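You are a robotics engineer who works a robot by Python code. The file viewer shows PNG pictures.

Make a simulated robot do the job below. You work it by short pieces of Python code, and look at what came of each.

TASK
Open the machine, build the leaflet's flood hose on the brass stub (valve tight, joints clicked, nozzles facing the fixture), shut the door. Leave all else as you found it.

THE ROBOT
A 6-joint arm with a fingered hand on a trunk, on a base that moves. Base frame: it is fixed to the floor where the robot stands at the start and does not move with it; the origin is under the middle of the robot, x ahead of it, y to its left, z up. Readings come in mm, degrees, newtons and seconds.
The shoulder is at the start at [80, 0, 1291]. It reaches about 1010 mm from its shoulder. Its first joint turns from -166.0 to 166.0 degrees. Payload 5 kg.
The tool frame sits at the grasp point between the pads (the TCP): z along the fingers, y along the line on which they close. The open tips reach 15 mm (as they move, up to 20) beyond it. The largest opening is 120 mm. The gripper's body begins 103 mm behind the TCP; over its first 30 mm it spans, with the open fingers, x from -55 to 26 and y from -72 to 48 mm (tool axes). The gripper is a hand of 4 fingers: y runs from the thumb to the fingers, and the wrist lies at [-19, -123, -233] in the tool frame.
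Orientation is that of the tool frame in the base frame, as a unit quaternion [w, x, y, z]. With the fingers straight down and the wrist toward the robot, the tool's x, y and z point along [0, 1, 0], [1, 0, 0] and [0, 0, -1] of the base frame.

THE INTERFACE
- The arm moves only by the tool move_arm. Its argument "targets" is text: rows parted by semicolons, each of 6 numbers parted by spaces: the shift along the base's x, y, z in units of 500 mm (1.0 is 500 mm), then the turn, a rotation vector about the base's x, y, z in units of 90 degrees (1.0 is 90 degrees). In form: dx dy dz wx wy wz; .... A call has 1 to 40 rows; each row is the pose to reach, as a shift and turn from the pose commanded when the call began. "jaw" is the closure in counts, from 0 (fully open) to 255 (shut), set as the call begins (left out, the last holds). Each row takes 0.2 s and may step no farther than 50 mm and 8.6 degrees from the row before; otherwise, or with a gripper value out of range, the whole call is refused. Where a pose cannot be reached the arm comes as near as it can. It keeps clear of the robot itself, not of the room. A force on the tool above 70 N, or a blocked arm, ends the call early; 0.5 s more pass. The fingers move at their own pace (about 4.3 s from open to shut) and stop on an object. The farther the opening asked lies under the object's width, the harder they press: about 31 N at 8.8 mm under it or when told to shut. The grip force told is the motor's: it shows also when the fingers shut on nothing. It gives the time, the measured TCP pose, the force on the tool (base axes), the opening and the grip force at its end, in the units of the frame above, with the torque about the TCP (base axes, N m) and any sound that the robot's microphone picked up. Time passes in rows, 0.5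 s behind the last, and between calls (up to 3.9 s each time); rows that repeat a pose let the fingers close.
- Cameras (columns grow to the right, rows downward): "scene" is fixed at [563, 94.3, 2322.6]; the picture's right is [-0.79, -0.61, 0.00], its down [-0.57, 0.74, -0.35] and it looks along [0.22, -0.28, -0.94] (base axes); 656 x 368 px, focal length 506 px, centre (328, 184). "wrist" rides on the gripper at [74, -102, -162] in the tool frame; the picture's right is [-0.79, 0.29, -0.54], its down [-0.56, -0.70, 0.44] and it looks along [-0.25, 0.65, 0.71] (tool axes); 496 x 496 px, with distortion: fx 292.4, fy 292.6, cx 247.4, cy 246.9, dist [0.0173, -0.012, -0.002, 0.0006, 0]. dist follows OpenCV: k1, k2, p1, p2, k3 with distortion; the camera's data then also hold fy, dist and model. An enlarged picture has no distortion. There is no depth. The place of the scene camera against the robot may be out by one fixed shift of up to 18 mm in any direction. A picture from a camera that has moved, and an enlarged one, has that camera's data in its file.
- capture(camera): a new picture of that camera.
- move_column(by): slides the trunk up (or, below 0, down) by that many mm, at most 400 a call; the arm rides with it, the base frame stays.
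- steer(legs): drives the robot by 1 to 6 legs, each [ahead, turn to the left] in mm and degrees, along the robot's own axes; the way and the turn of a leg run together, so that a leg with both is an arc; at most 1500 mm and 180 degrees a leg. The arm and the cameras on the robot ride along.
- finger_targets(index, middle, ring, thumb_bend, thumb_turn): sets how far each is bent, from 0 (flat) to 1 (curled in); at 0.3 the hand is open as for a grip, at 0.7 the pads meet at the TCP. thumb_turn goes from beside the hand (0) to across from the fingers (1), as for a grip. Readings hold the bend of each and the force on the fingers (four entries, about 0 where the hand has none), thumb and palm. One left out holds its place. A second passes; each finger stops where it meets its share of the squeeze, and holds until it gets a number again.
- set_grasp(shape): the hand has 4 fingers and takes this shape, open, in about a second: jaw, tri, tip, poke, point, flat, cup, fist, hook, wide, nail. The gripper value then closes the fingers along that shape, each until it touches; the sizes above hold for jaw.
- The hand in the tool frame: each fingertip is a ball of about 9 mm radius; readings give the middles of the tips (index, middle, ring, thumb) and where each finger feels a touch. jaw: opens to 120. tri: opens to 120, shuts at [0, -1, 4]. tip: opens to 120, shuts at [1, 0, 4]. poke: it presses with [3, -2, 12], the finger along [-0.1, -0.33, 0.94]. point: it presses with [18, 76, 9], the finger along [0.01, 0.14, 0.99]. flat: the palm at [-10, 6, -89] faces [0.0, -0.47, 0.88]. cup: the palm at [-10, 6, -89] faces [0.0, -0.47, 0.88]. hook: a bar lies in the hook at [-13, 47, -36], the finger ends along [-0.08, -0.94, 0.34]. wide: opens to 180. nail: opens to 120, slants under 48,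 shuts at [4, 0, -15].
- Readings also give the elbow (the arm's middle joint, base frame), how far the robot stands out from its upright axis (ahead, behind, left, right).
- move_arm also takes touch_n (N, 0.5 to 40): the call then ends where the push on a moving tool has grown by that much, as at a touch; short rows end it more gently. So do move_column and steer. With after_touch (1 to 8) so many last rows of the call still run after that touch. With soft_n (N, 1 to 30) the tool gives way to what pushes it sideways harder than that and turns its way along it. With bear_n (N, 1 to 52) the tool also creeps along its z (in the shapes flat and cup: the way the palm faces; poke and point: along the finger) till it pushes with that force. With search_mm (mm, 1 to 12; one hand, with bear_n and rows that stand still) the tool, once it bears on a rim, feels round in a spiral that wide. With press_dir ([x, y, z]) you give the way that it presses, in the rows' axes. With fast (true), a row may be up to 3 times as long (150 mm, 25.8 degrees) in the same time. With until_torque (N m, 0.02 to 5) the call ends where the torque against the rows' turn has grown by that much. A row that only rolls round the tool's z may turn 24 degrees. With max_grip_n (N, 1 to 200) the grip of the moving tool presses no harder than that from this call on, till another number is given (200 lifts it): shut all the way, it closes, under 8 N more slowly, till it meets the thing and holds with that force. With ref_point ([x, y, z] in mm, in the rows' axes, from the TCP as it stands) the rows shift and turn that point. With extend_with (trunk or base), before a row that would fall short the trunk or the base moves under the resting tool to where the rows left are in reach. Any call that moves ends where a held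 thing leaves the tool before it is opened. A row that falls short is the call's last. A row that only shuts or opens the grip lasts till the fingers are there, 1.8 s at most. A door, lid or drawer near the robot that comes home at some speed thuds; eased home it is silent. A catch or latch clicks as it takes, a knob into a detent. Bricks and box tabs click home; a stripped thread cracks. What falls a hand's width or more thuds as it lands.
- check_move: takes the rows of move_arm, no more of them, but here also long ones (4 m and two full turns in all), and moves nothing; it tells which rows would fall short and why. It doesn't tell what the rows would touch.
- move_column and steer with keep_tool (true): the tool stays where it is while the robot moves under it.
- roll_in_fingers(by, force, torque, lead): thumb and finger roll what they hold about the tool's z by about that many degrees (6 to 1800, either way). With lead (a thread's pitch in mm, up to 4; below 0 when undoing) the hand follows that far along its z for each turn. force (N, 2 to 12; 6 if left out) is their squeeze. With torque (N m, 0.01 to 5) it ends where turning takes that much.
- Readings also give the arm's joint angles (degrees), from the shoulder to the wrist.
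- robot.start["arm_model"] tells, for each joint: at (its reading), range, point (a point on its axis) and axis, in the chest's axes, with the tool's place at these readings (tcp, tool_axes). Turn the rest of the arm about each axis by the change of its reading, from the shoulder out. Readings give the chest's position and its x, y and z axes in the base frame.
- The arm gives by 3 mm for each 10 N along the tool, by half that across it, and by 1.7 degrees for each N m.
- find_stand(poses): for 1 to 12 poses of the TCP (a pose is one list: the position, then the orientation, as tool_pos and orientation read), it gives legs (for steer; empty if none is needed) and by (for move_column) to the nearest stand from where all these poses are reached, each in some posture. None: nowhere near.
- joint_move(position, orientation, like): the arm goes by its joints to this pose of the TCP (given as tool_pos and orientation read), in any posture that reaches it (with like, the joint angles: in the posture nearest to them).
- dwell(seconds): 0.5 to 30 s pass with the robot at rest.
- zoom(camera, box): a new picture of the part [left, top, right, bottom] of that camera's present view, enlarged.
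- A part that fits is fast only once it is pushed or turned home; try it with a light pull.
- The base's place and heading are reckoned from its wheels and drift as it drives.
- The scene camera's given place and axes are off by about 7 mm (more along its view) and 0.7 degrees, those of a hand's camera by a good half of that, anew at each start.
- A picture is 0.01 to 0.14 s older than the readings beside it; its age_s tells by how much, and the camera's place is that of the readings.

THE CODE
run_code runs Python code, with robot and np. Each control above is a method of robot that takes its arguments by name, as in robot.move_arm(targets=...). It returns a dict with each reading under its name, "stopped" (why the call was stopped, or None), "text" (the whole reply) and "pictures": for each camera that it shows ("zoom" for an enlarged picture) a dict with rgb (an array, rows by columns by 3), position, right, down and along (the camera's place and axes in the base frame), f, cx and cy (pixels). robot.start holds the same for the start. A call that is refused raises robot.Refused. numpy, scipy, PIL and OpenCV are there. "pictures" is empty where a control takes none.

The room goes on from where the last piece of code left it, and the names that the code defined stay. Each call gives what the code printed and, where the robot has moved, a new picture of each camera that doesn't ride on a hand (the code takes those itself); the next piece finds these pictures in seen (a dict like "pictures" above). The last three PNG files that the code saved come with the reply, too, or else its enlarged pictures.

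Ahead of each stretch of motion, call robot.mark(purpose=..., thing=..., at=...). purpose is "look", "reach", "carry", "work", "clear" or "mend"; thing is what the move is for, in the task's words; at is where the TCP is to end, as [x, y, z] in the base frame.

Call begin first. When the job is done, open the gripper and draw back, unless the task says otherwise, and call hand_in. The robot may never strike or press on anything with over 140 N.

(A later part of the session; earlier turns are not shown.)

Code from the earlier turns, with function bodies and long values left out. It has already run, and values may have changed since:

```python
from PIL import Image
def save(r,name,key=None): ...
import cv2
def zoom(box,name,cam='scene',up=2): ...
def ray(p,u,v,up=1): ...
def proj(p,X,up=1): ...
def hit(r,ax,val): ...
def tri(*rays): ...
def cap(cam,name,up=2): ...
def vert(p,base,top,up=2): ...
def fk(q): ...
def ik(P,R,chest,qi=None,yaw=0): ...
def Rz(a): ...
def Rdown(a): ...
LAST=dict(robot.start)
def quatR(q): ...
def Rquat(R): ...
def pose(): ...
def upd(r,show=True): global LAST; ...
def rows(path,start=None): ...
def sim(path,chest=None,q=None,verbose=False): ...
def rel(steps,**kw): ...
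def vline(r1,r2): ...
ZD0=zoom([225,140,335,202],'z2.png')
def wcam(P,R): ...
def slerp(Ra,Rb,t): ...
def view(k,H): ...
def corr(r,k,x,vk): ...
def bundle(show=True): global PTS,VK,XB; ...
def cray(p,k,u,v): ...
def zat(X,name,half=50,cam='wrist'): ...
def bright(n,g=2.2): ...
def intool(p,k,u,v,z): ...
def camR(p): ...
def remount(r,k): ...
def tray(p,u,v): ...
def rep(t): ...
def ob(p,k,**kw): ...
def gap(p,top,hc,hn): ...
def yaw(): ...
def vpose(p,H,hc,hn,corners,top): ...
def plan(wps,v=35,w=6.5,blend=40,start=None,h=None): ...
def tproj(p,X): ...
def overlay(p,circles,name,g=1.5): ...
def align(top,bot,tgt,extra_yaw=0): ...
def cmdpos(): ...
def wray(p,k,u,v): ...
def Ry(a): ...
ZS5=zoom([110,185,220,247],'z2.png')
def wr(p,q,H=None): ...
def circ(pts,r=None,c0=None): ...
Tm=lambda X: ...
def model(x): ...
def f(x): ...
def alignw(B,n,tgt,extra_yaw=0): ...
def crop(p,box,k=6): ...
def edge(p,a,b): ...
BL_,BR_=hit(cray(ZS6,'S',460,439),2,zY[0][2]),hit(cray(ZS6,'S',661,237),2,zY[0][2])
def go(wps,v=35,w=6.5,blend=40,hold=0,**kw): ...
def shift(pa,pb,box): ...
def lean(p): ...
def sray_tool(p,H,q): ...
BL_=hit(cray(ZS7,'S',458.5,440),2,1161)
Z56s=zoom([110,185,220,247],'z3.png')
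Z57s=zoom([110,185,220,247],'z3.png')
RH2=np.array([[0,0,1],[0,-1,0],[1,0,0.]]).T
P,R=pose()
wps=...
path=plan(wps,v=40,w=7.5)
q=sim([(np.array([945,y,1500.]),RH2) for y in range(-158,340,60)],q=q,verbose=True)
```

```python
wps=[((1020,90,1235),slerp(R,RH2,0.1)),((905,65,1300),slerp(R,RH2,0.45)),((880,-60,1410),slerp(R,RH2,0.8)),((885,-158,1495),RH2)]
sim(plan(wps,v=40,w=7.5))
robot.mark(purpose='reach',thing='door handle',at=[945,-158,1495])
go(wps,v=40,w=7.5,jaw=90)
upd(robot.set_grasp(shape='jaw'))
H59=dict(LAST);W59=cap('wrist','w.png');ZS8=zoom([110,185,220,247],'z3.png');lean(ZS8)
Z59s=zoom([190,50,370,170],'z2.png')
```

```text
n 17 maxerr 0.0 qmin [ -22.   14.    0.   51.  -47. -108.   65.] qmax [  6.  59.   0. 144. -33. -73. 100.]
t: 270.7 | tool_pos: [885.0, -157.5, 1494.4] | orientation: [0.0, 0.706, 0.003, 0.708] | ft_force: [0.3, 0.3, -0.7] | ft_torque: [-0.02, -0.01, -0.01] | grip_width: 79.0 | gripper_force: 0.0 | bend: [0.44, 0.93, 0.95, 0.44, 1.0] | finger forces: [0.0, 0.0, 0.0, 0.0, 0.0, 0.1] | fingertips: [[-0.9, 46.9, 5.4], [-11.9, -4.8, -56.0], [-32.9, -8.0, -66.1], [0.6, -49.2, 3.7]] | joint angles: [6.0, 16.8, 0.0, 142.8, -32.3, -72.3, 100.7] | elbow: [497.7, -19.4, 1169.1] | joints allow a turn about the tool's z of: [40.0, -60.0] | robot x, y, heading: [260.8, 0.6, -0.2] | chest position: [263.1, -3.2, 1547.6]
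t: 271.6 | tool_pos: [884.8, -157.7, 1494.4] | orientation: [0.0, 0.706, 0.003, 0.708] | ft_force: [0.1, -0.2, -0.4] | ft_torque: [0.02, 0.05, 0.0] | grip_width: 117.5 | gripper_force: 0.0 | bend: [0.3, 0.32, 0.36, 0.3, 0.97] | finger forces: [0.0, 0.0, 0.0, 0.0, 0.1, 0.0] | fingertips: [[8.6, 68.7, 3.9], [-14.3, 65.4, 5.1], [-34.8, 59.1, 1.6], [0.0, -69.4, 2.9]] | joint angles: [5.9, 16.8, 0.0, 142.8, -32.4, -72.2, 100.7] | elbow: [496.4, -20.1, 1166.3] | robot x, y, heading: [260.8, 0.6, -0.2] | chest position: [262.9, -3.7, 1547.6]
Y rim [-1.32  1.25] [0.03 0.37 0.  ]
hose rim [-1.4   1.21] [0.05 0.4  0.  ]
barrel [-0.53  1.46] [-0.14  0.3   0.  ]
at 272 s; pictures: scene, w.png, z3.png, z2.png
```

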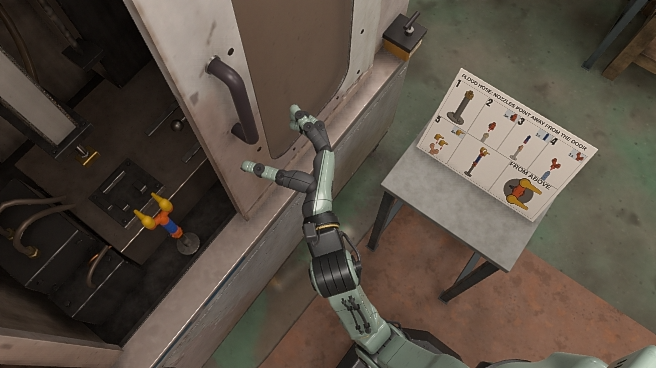

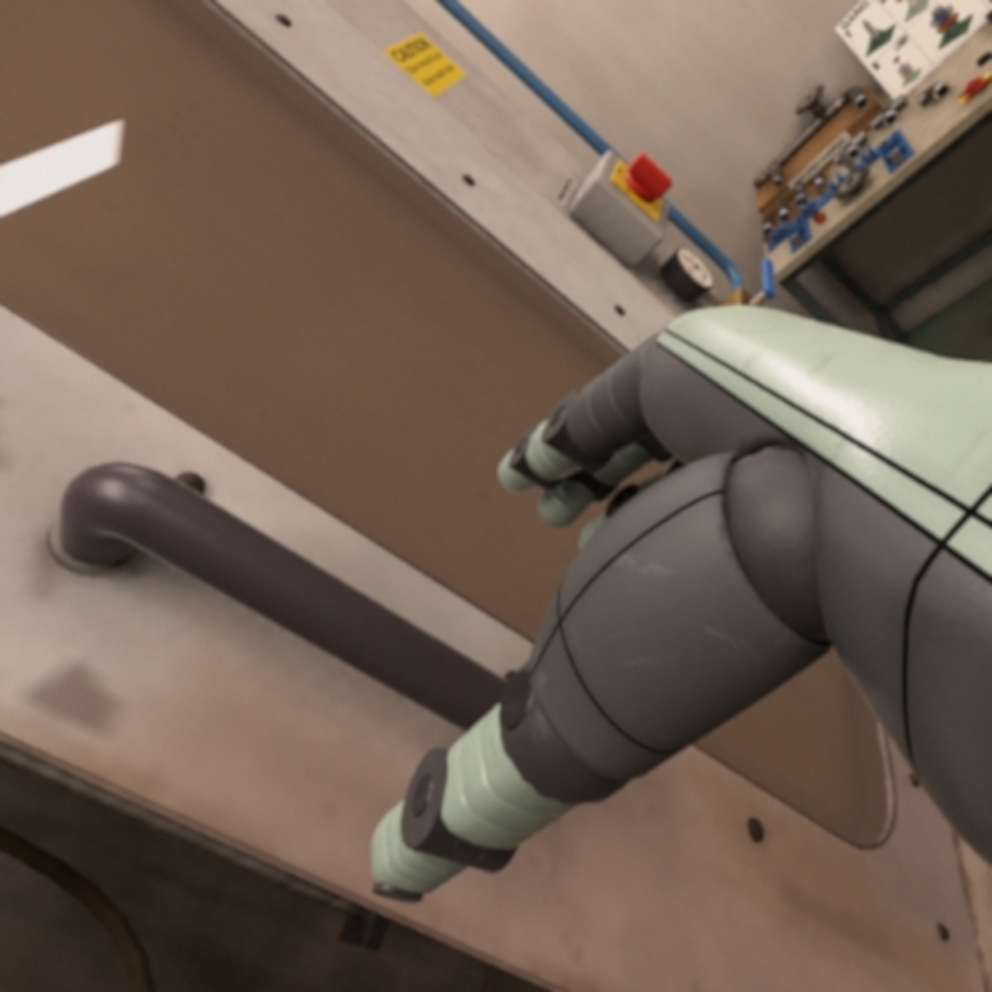

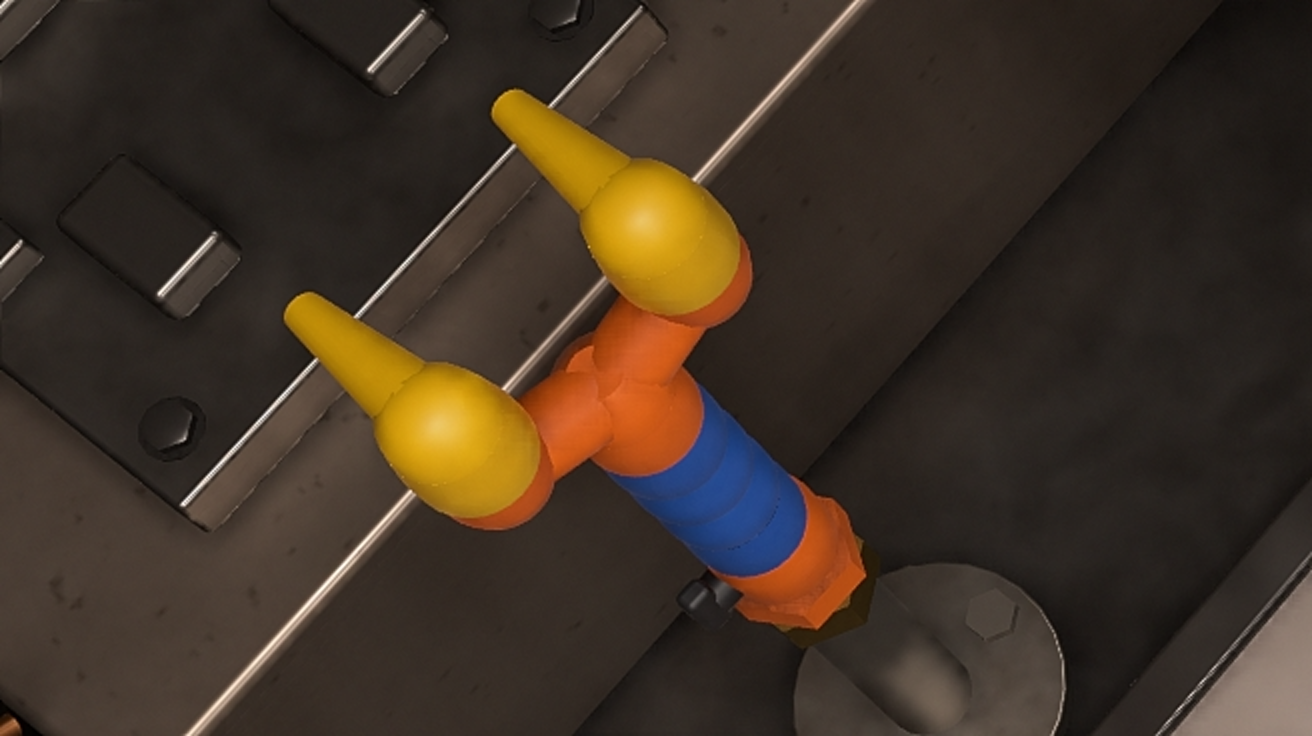

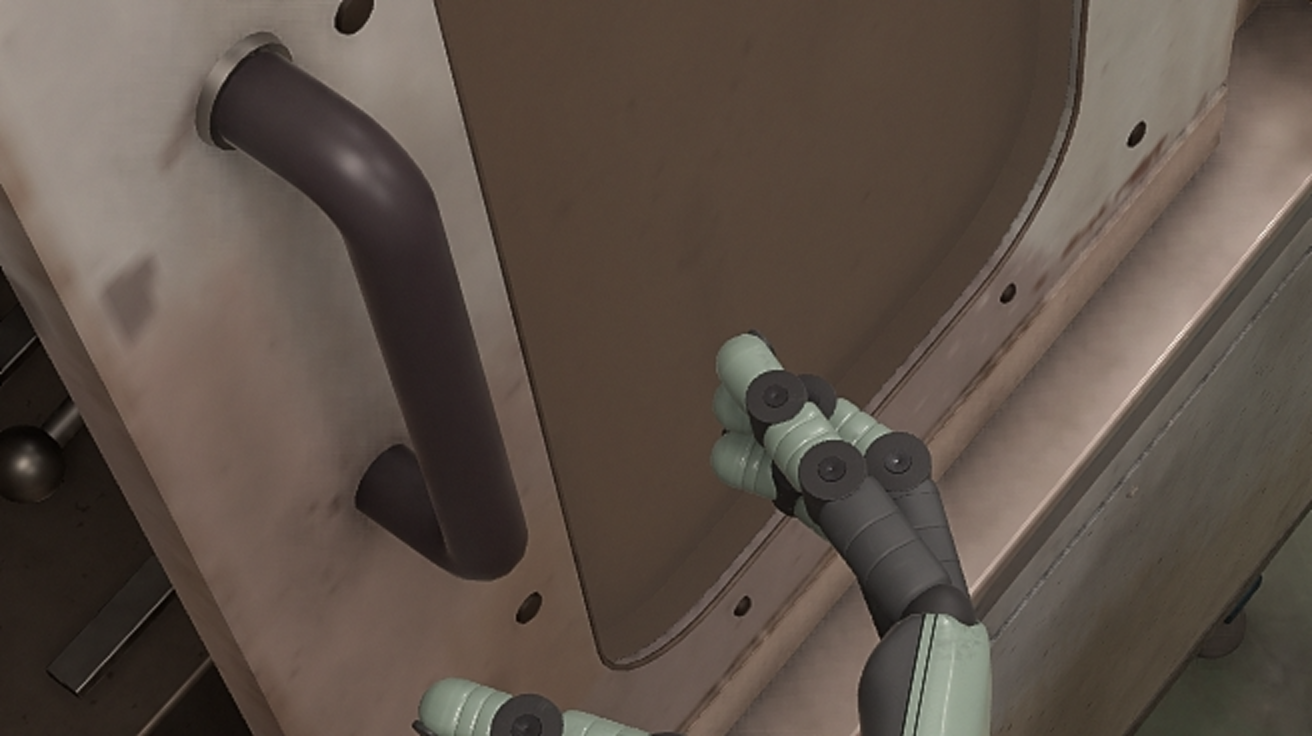

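```python
print('valve shift',shift(ZS5,ZS8,(800,540,880,640))[0])
for nm,t,b in (('R',(507,103),BR_),('L',(299,307),BL_)):
    d=hit(cray(ZS8,'S',*t),2,1165.7)-b;print(nm,np.degrees(np.arctan2(d[1],d[0])).round(1),np.linalg.norm(d[:2]).round(1))
print('bolt now',hit(cray(Z59s,'S',1136,134),0,990),'at start',hit(cray(ZD0,'S',387,603),0,990))
print('bar',hit(cray(Z59s,'S',440,395),0,940),hit(wr(W59,(340,620)),0,940))
robot.mark(purpose='reach',thing='door handle',at=[952,-158,1495])
go([((951,-158,1495),RH2)],v=18,blend=18,jaw=110)
rel([(0,0,0)],jaw=255,max_grip_n=200)
Z60s=zoom([190,50,370,170],'z2.png')
```

```text
valve shift [-0.11 -0.07]
R -1.5 43.2
L -0.1 43.4
bolt now [ 990.   -602.07 1080.79] at start [ 990.   -153.08 1055.86]
bar [ 940.   -157.77 1529.75] [ 940.   -155.15 1530.13]
t: 273.3 | tool_pos: [949.7, -159.0, 1496.0] | orientation: [-0.003, 0.708, -0.001, 0.706] | ft_force: [-0.1, 0.7, 0.7] | ft_torque: [0.02, -0.01, 0.04] | grip_width: 68.7 | gripper_force: 0.1 | bend: [0.48, 0.47, 0.47, 0.47, 1.0] | finger forces: [0.0, 0.0, 0.0, 0.0, 0.0, 0.0] | fingertips: [[7.6, 43.1, 4.9], [-14.4, 43.3, 5.3], [-35.4, 44.5, 0.8], [-0.1, -45.3, 4.2]] | joint angles: [5.0, 22.8, 0.0, 131.5, -34.2, -68.5, 104.2] | elbow: [535.8, -19.3, 1184.5] | joints allow a turn about the tool's z of: [60.0, -60.0] | robot x, y, heading: [260.8, 0.6, -0.2] | chest position: [262.9, -3.6, 1547.6]
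t: 275.9 | tool_pos: [951.8, -160.5, 1495.2] | orientation: [0.0, 0.708, 0.001, 0.706] | ft_force: [1.3, -2.8, 0.1] | mean force: [0.45, -0.83, 0.28] | ft_torque: [-0.11, 0.02, -0.03] | grip_width: 19.4 | gripper_force: 30.8 | bend: [0.64, 0.64, 0.63, 0.63, 1.0] | finger forces: [15.9, 8.9, 4.6, 0.0, 27.4, 0.0] | fingertips: [[7.9, 17.8, 4.6], [-14.4, 18.8, 3.7], [-36.2, 19.7, -0.4], [0.3, -18.6, 2.8]] | touch: [[7.6, 13.7, 2.2], [-13.9, 12.3, 2.3], [-36.4, 13.1, -1.9], [0.1, -12.8, 0.3]] | joint angles: [5.0, 22.8, 0.0, 131.4, -34.4, -68.2, 104.1] | elbow: [535.8, -19.3, 1184.5] | joints allow a turn about the tool's z of: [60.0, -60.0] | robot x, y, heading: [260.8, 0.6, -0.2] | chest position: [264.3, -1.7, 1549.5]
at 276 s; pictures: scene, z2.png
```

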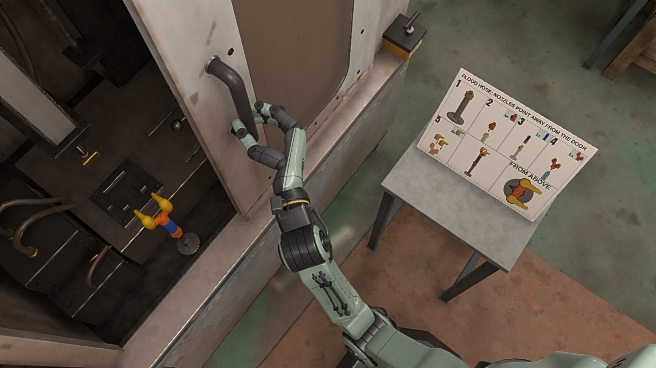

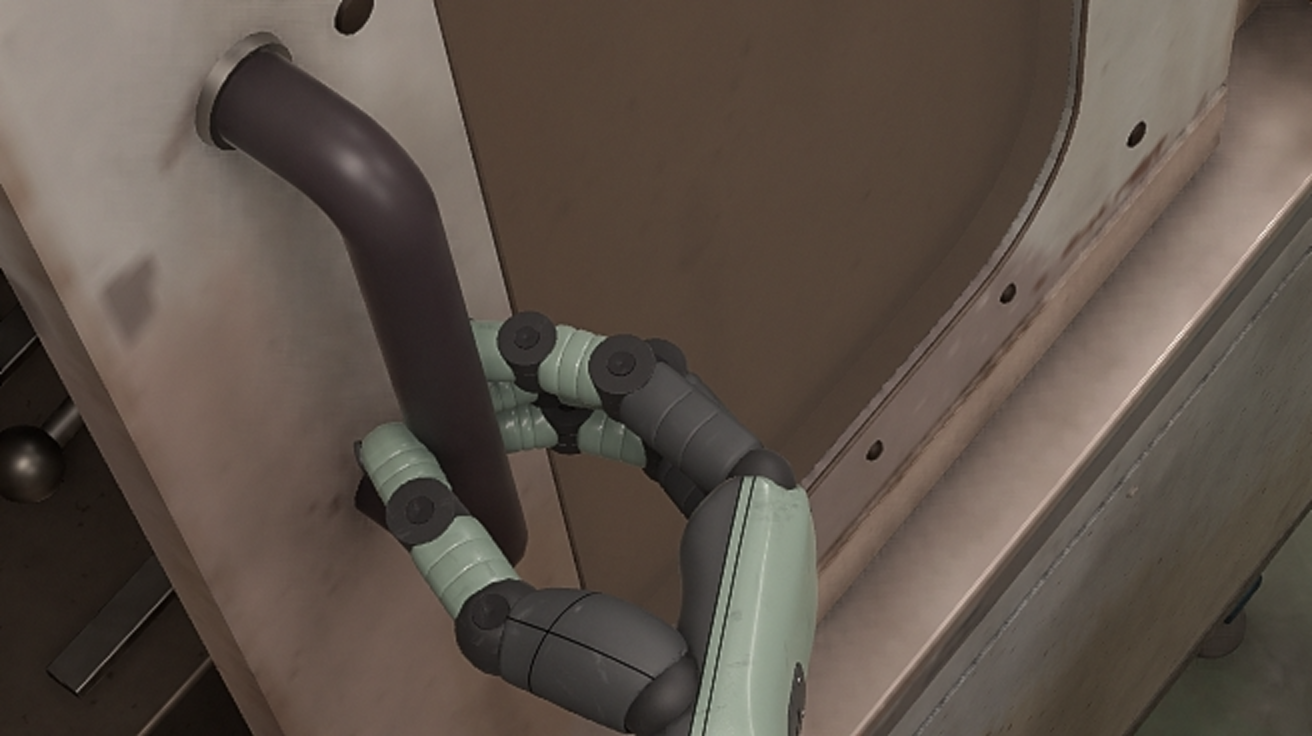

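```python
robot.mark(purpose='work',thing='machine door',at=[946,308,1495])
st=[6,14,24]+[30]*11+[25,19,13,9];ys=np.cumsum(st);print(ys[-1])
rel([(-5*y/440,y,0) for y in ys])
if LAST['stopped'] is None:
    rel([(0,y,0) for y in np.arange(4,61,4)],touch_n=14)
ZD1=zoom([225,140,335,202],'z2.png');ZH3=zoom([0,260,180,368],'z1.png')
```

```text
440
t: 280.0 | tool_pos: [956.6, 271.3, 1492.5] | orientation: [-0.004, 0.707, 0.0, 0.707] | ft_force: [14.4, -17.5, 0.7] | ft_torque: [-0.12, -0.11, 0.33] | grip_width: 17.1 | gripper_force: 31.3 | bend: [0.62, 0.65, 0.6, 0.65, 1.0] | finger forces: [21.6, 7.9, 4.0, 0.0, 15.1, 0.1] | fingertips: [[5.8, 21.5, 5.1], [-14.3, 16.9, 5.4], [-36.2, 23.7, 0.3], [2.8, -4.4, -2.4]] | touch: [[6.8, 22.9, -7.8], [-14.0, 18.9, -4.1], [-35.6, 20.9, -6.8], [1.9, 0.5, -8.2]] | joint angles: [-46.9, 39.0, 0.0, 97.2, -85.3, -85.4, 133.8] | elbow: [541.8, 205.8, 1253.8] | joints allow a turn about the tool's z of: [60.0, -100.0] | robot x, y, heading: [260.8, 0.6, -0.2] | chest position: [267.3, -6.0, 1547.9]
t: 283.5 | tool_pos: [957.1, 324.0, 1494.0] | orientation: [-0.002, 0.707, -0.005, 0.708] | ft_force: [15.3, -28.4, -0.2] | ft_torque: [-0.05, -0.21, 0.48] | grip_width: 16.9 | gripper_force: 30.6 | bend: [0.62, 0.65, 0.6, 0.65, 1.0] | finger forces: [26.9, 9.5, 5.2, 0.1, 13.1, 0.0] | fingertips: [[5.8, 21.5, 5.1], [-14.3, 16.9, 5.4], [-35.8, 25.4, -0.3], [1.4, -3.2, -1.7]] | touch: [[8.2, 26.7, -13.1], [-15.3, 20.2, -5.1], [-36.8, 21.5, -6.3], [1.0, 1.6, -8.8]] | joint angles: [-50.7, 43.8, 0.0, 87.1, -88.5, -88.2, 139.5] | elbow: [540.3, 237.8, 1279.8] | joints allow a turn about the tool's z of: [50.0, -100.0] | robot x, y, heading: [260.8, 0.6, -0.3] | chest position: [268.3, -10.5, 1547.8] | heard: thud
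at 283 s; pictures: scene, z2.png, z1.png
```

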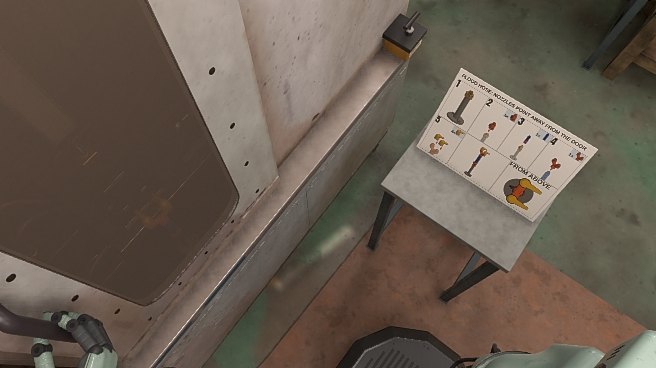

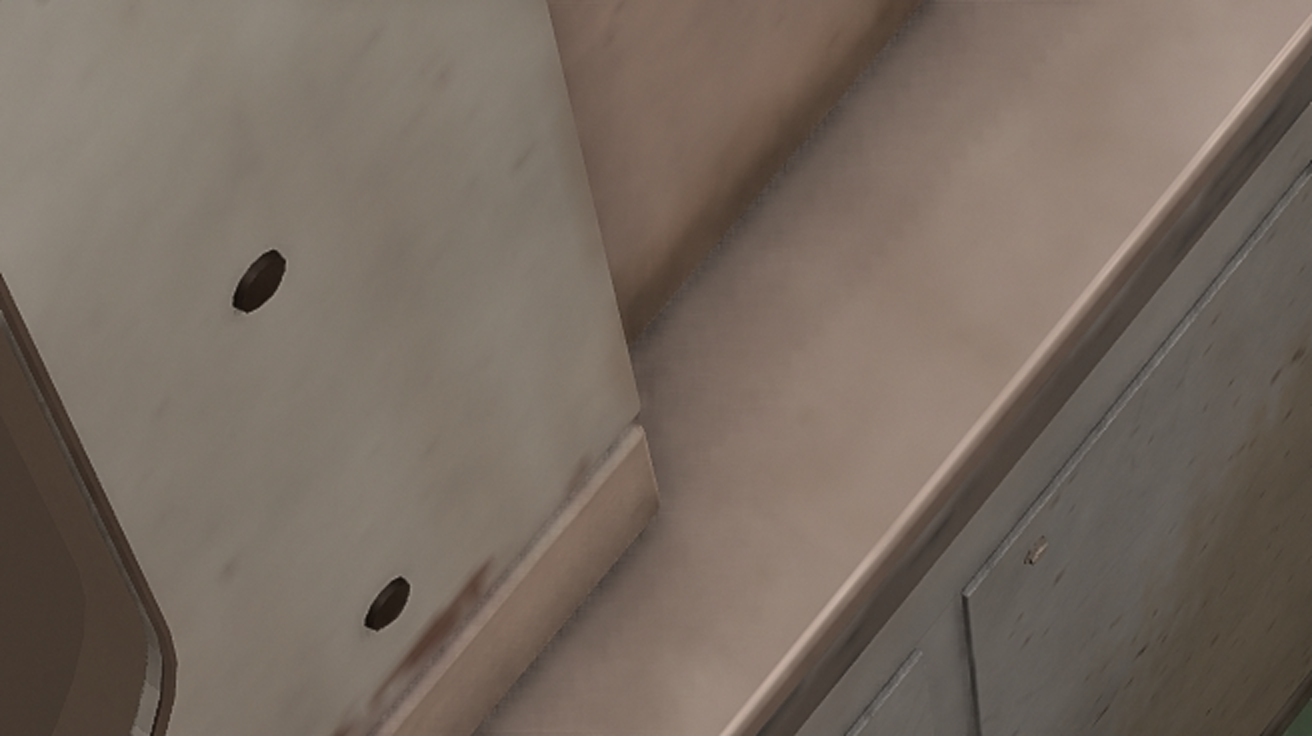

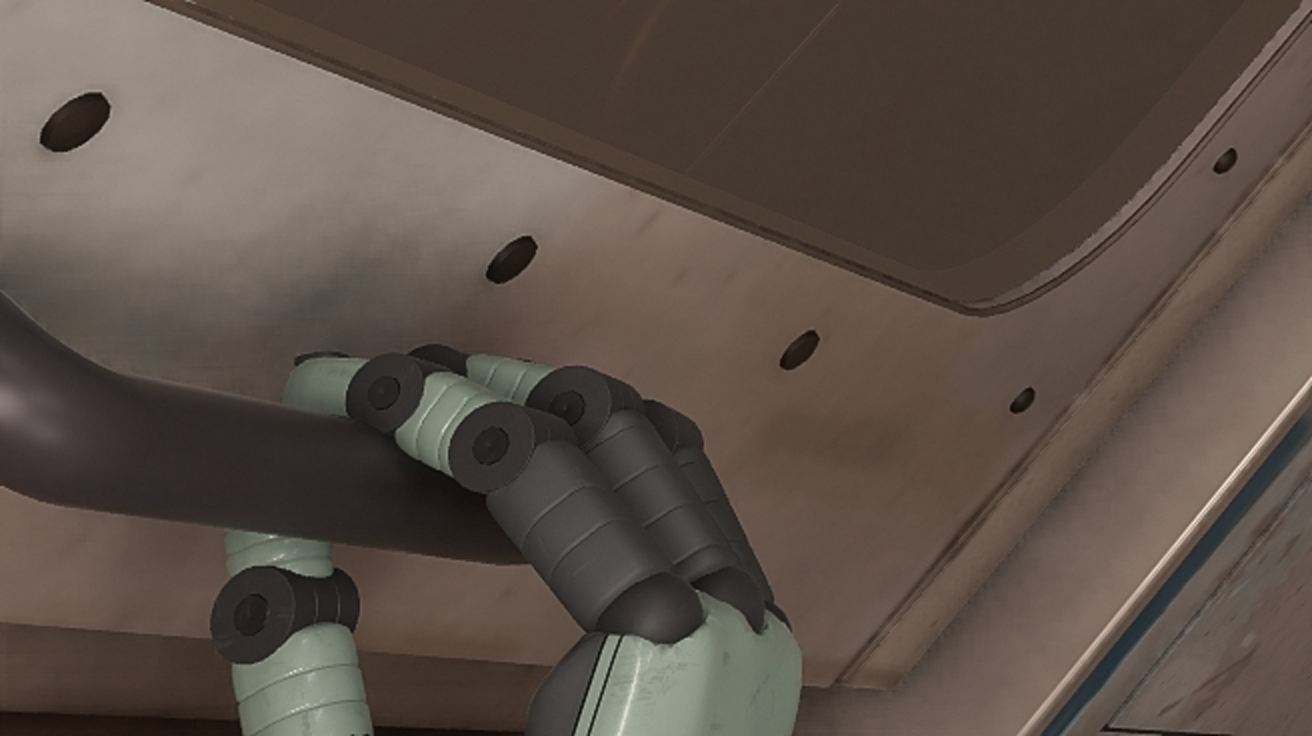

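```python
robot.mark(purpose='clear',thing='door handle',at=[800,305,1490])
rel([(0,-y,0) for y in (3,8,14,20,25,28,30)],jaw=100)
P,R=pose()
go([((800,P[1]-3,1490),RH2)],v=30,jaw=60)
ZD2=zoom([225,140,335,202],'z2.png')
print('door diff',np.abs(cv2.GaussianBlur(np.asarray(ZD2['rgb']).astype(np.float32)-np.asarray(ZD0['rgb']),(0,0),1.5)).max())
ZE=zoom([110,185,220,247],'z1.png');im=np.asarray(ZE['rgb']).astype(float);im=cv2.GaussianBlur(im,(0,0),1);im=np.clip((im-np.percentile(im,3,axis=(0,1)))*7,0,255).astype(np.uint8)
Image.fromarray(cv2.resize(im,None,fx=2,fy=2,interpolation=cv2.INTER_CUBIC)).save('z1.png')
WE=cap('wrist','w.png')
```

```text
t: 285.4 | tool_pos: [944.1, 312.2, 1495.9] | orientation: [0.0, 0.707, -0.002, 0.707] | ft_force: [0.3, 0.6, 0.6] | ft_torque: [0.0, 0.01, 0.02] | grip_width: 73.9 | gripper_force: 0.0 | bend: [0.45, 0.46, 0.43, 0.45, 0.99] | finger forces: [0.0, 0.1, 0.0, 0.0, 0.0, 0.0] | fingertips: [[7.4, 45.7, 5.1], [-14.0, 46.1, 4.6], [-35.7, 49.5, -0.3], [0.1, -47.5, 4.0]] | joint angles: [-50.0, 41.8, 0.0, 91.8, -87.7, -87.9, 136.5] | elbow: [535.1, 225.5, 1268.4] | joints allow a turn about the tool's z of: [60.0, -100.0] | robot x, y, heading: [260.8, 0.6, -0.2] | chest position: [261.3, -2.1, 1547.5]
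t: 287.4 | tool_pos: [802.4, 309.0, 1489.7] | orientation: [-0.002, 0.707, -0.001, 0.707] | ft_force: [-1.3, 0.4, 0.9] | ft_torque: [-0.01, 0.0, 0.02] | grip_width: 92.4 | gripper_force: 0.1 | bend: [0.39, 0.4, 0.4, 0.39, 0.99] | finger forces: [0.0, 0.0, 0.0, 0.0, 0.0, 0.0] | fingertips: [[7.3, 54.9, 5.3], [-13.6, 54.6, 4.1], [-36.5, 55.0, -0.8], [-0.1, -56.2, 4.2]] | joint angles: [-62.7, 32.4, 0.0, 109.9, -97.3, -95.9, 127.4] | elbow: [457.4, 222.3, 1222.4] | joints allow a turn about the tool's z of: [50.0, -110.0] | robot x, y, heading: [260.8, 0.6, -0.2] | chest position: [261.8, -2.1, 1547.5]
door diff 3.1353972
at 287 s; pictures: scene, z2.png, z1.png, w.png
```

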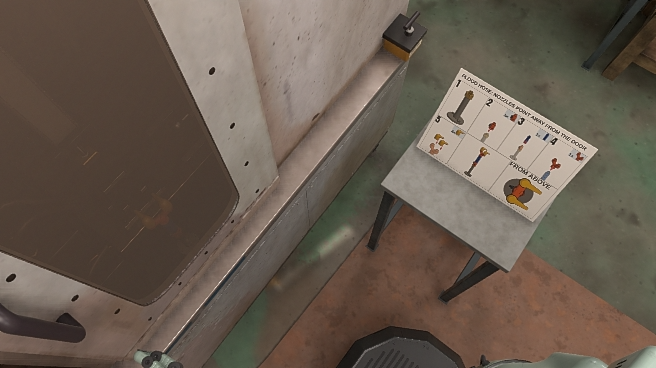

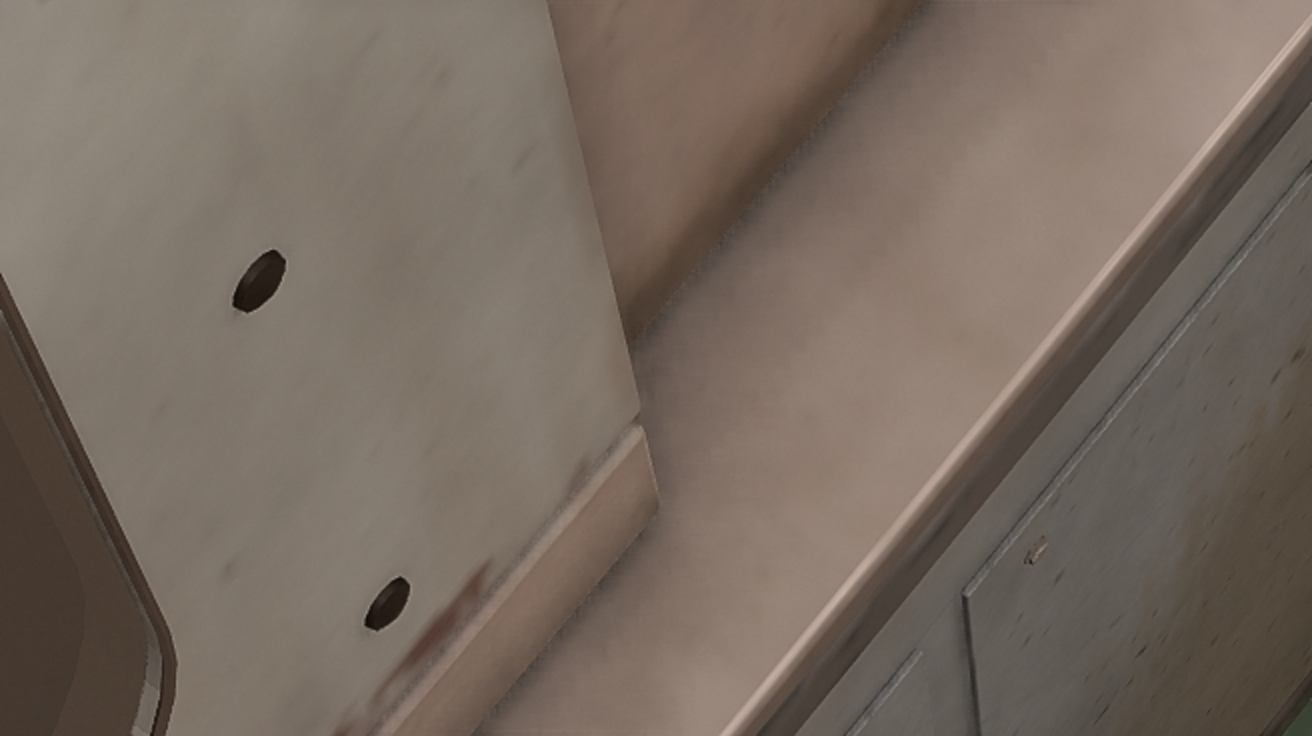

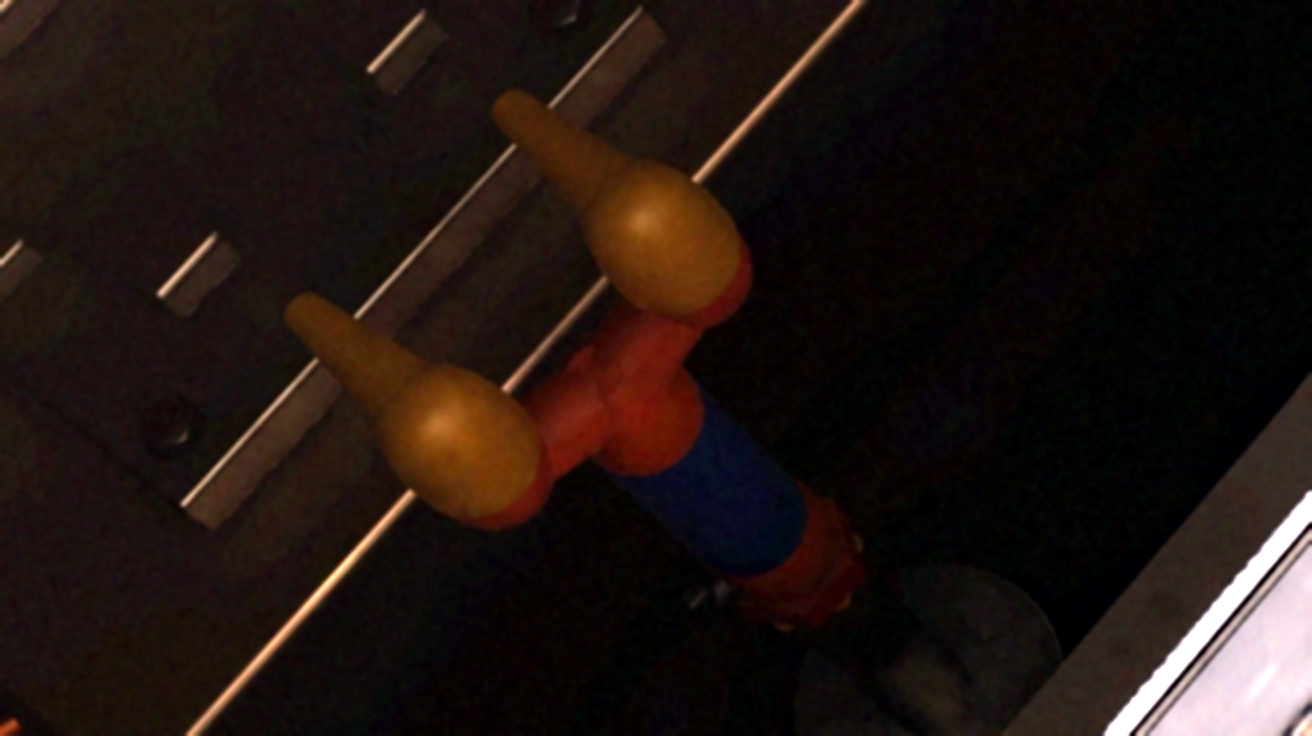

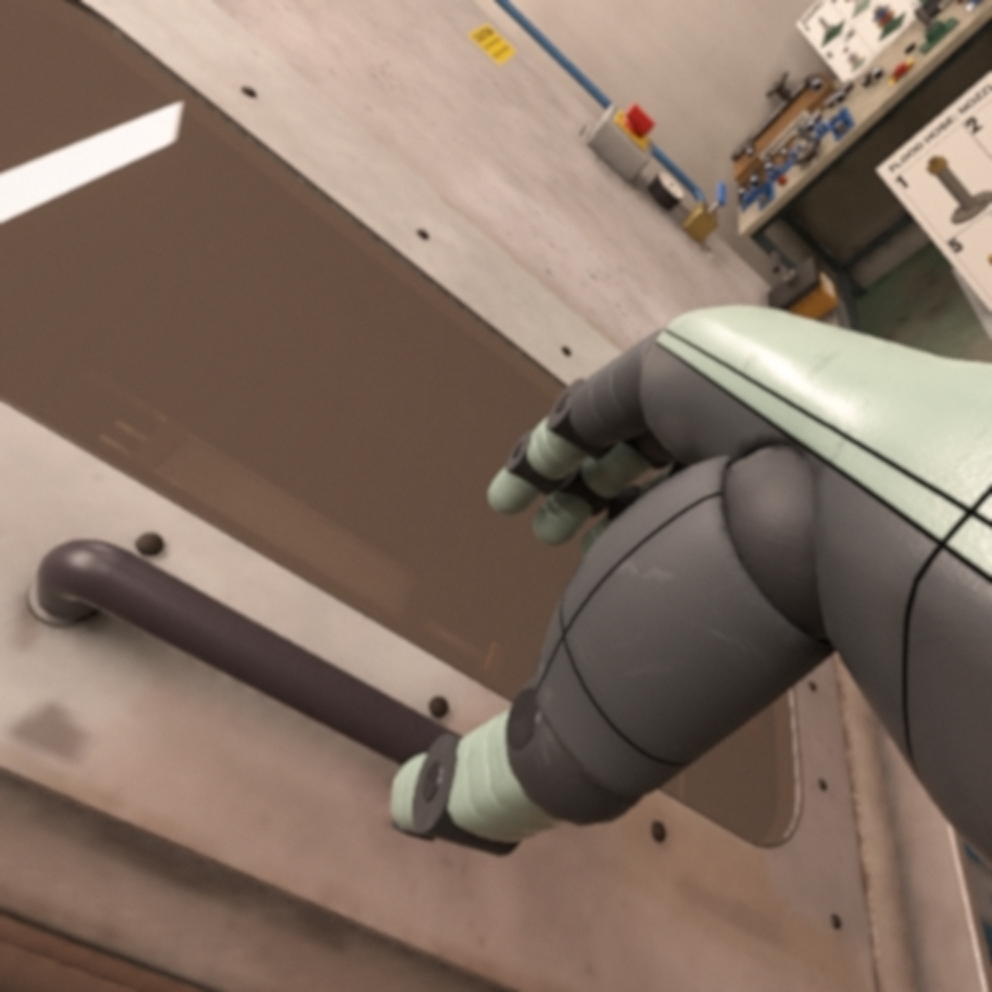

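Request:
hand_in()

```text
Handed in.
```

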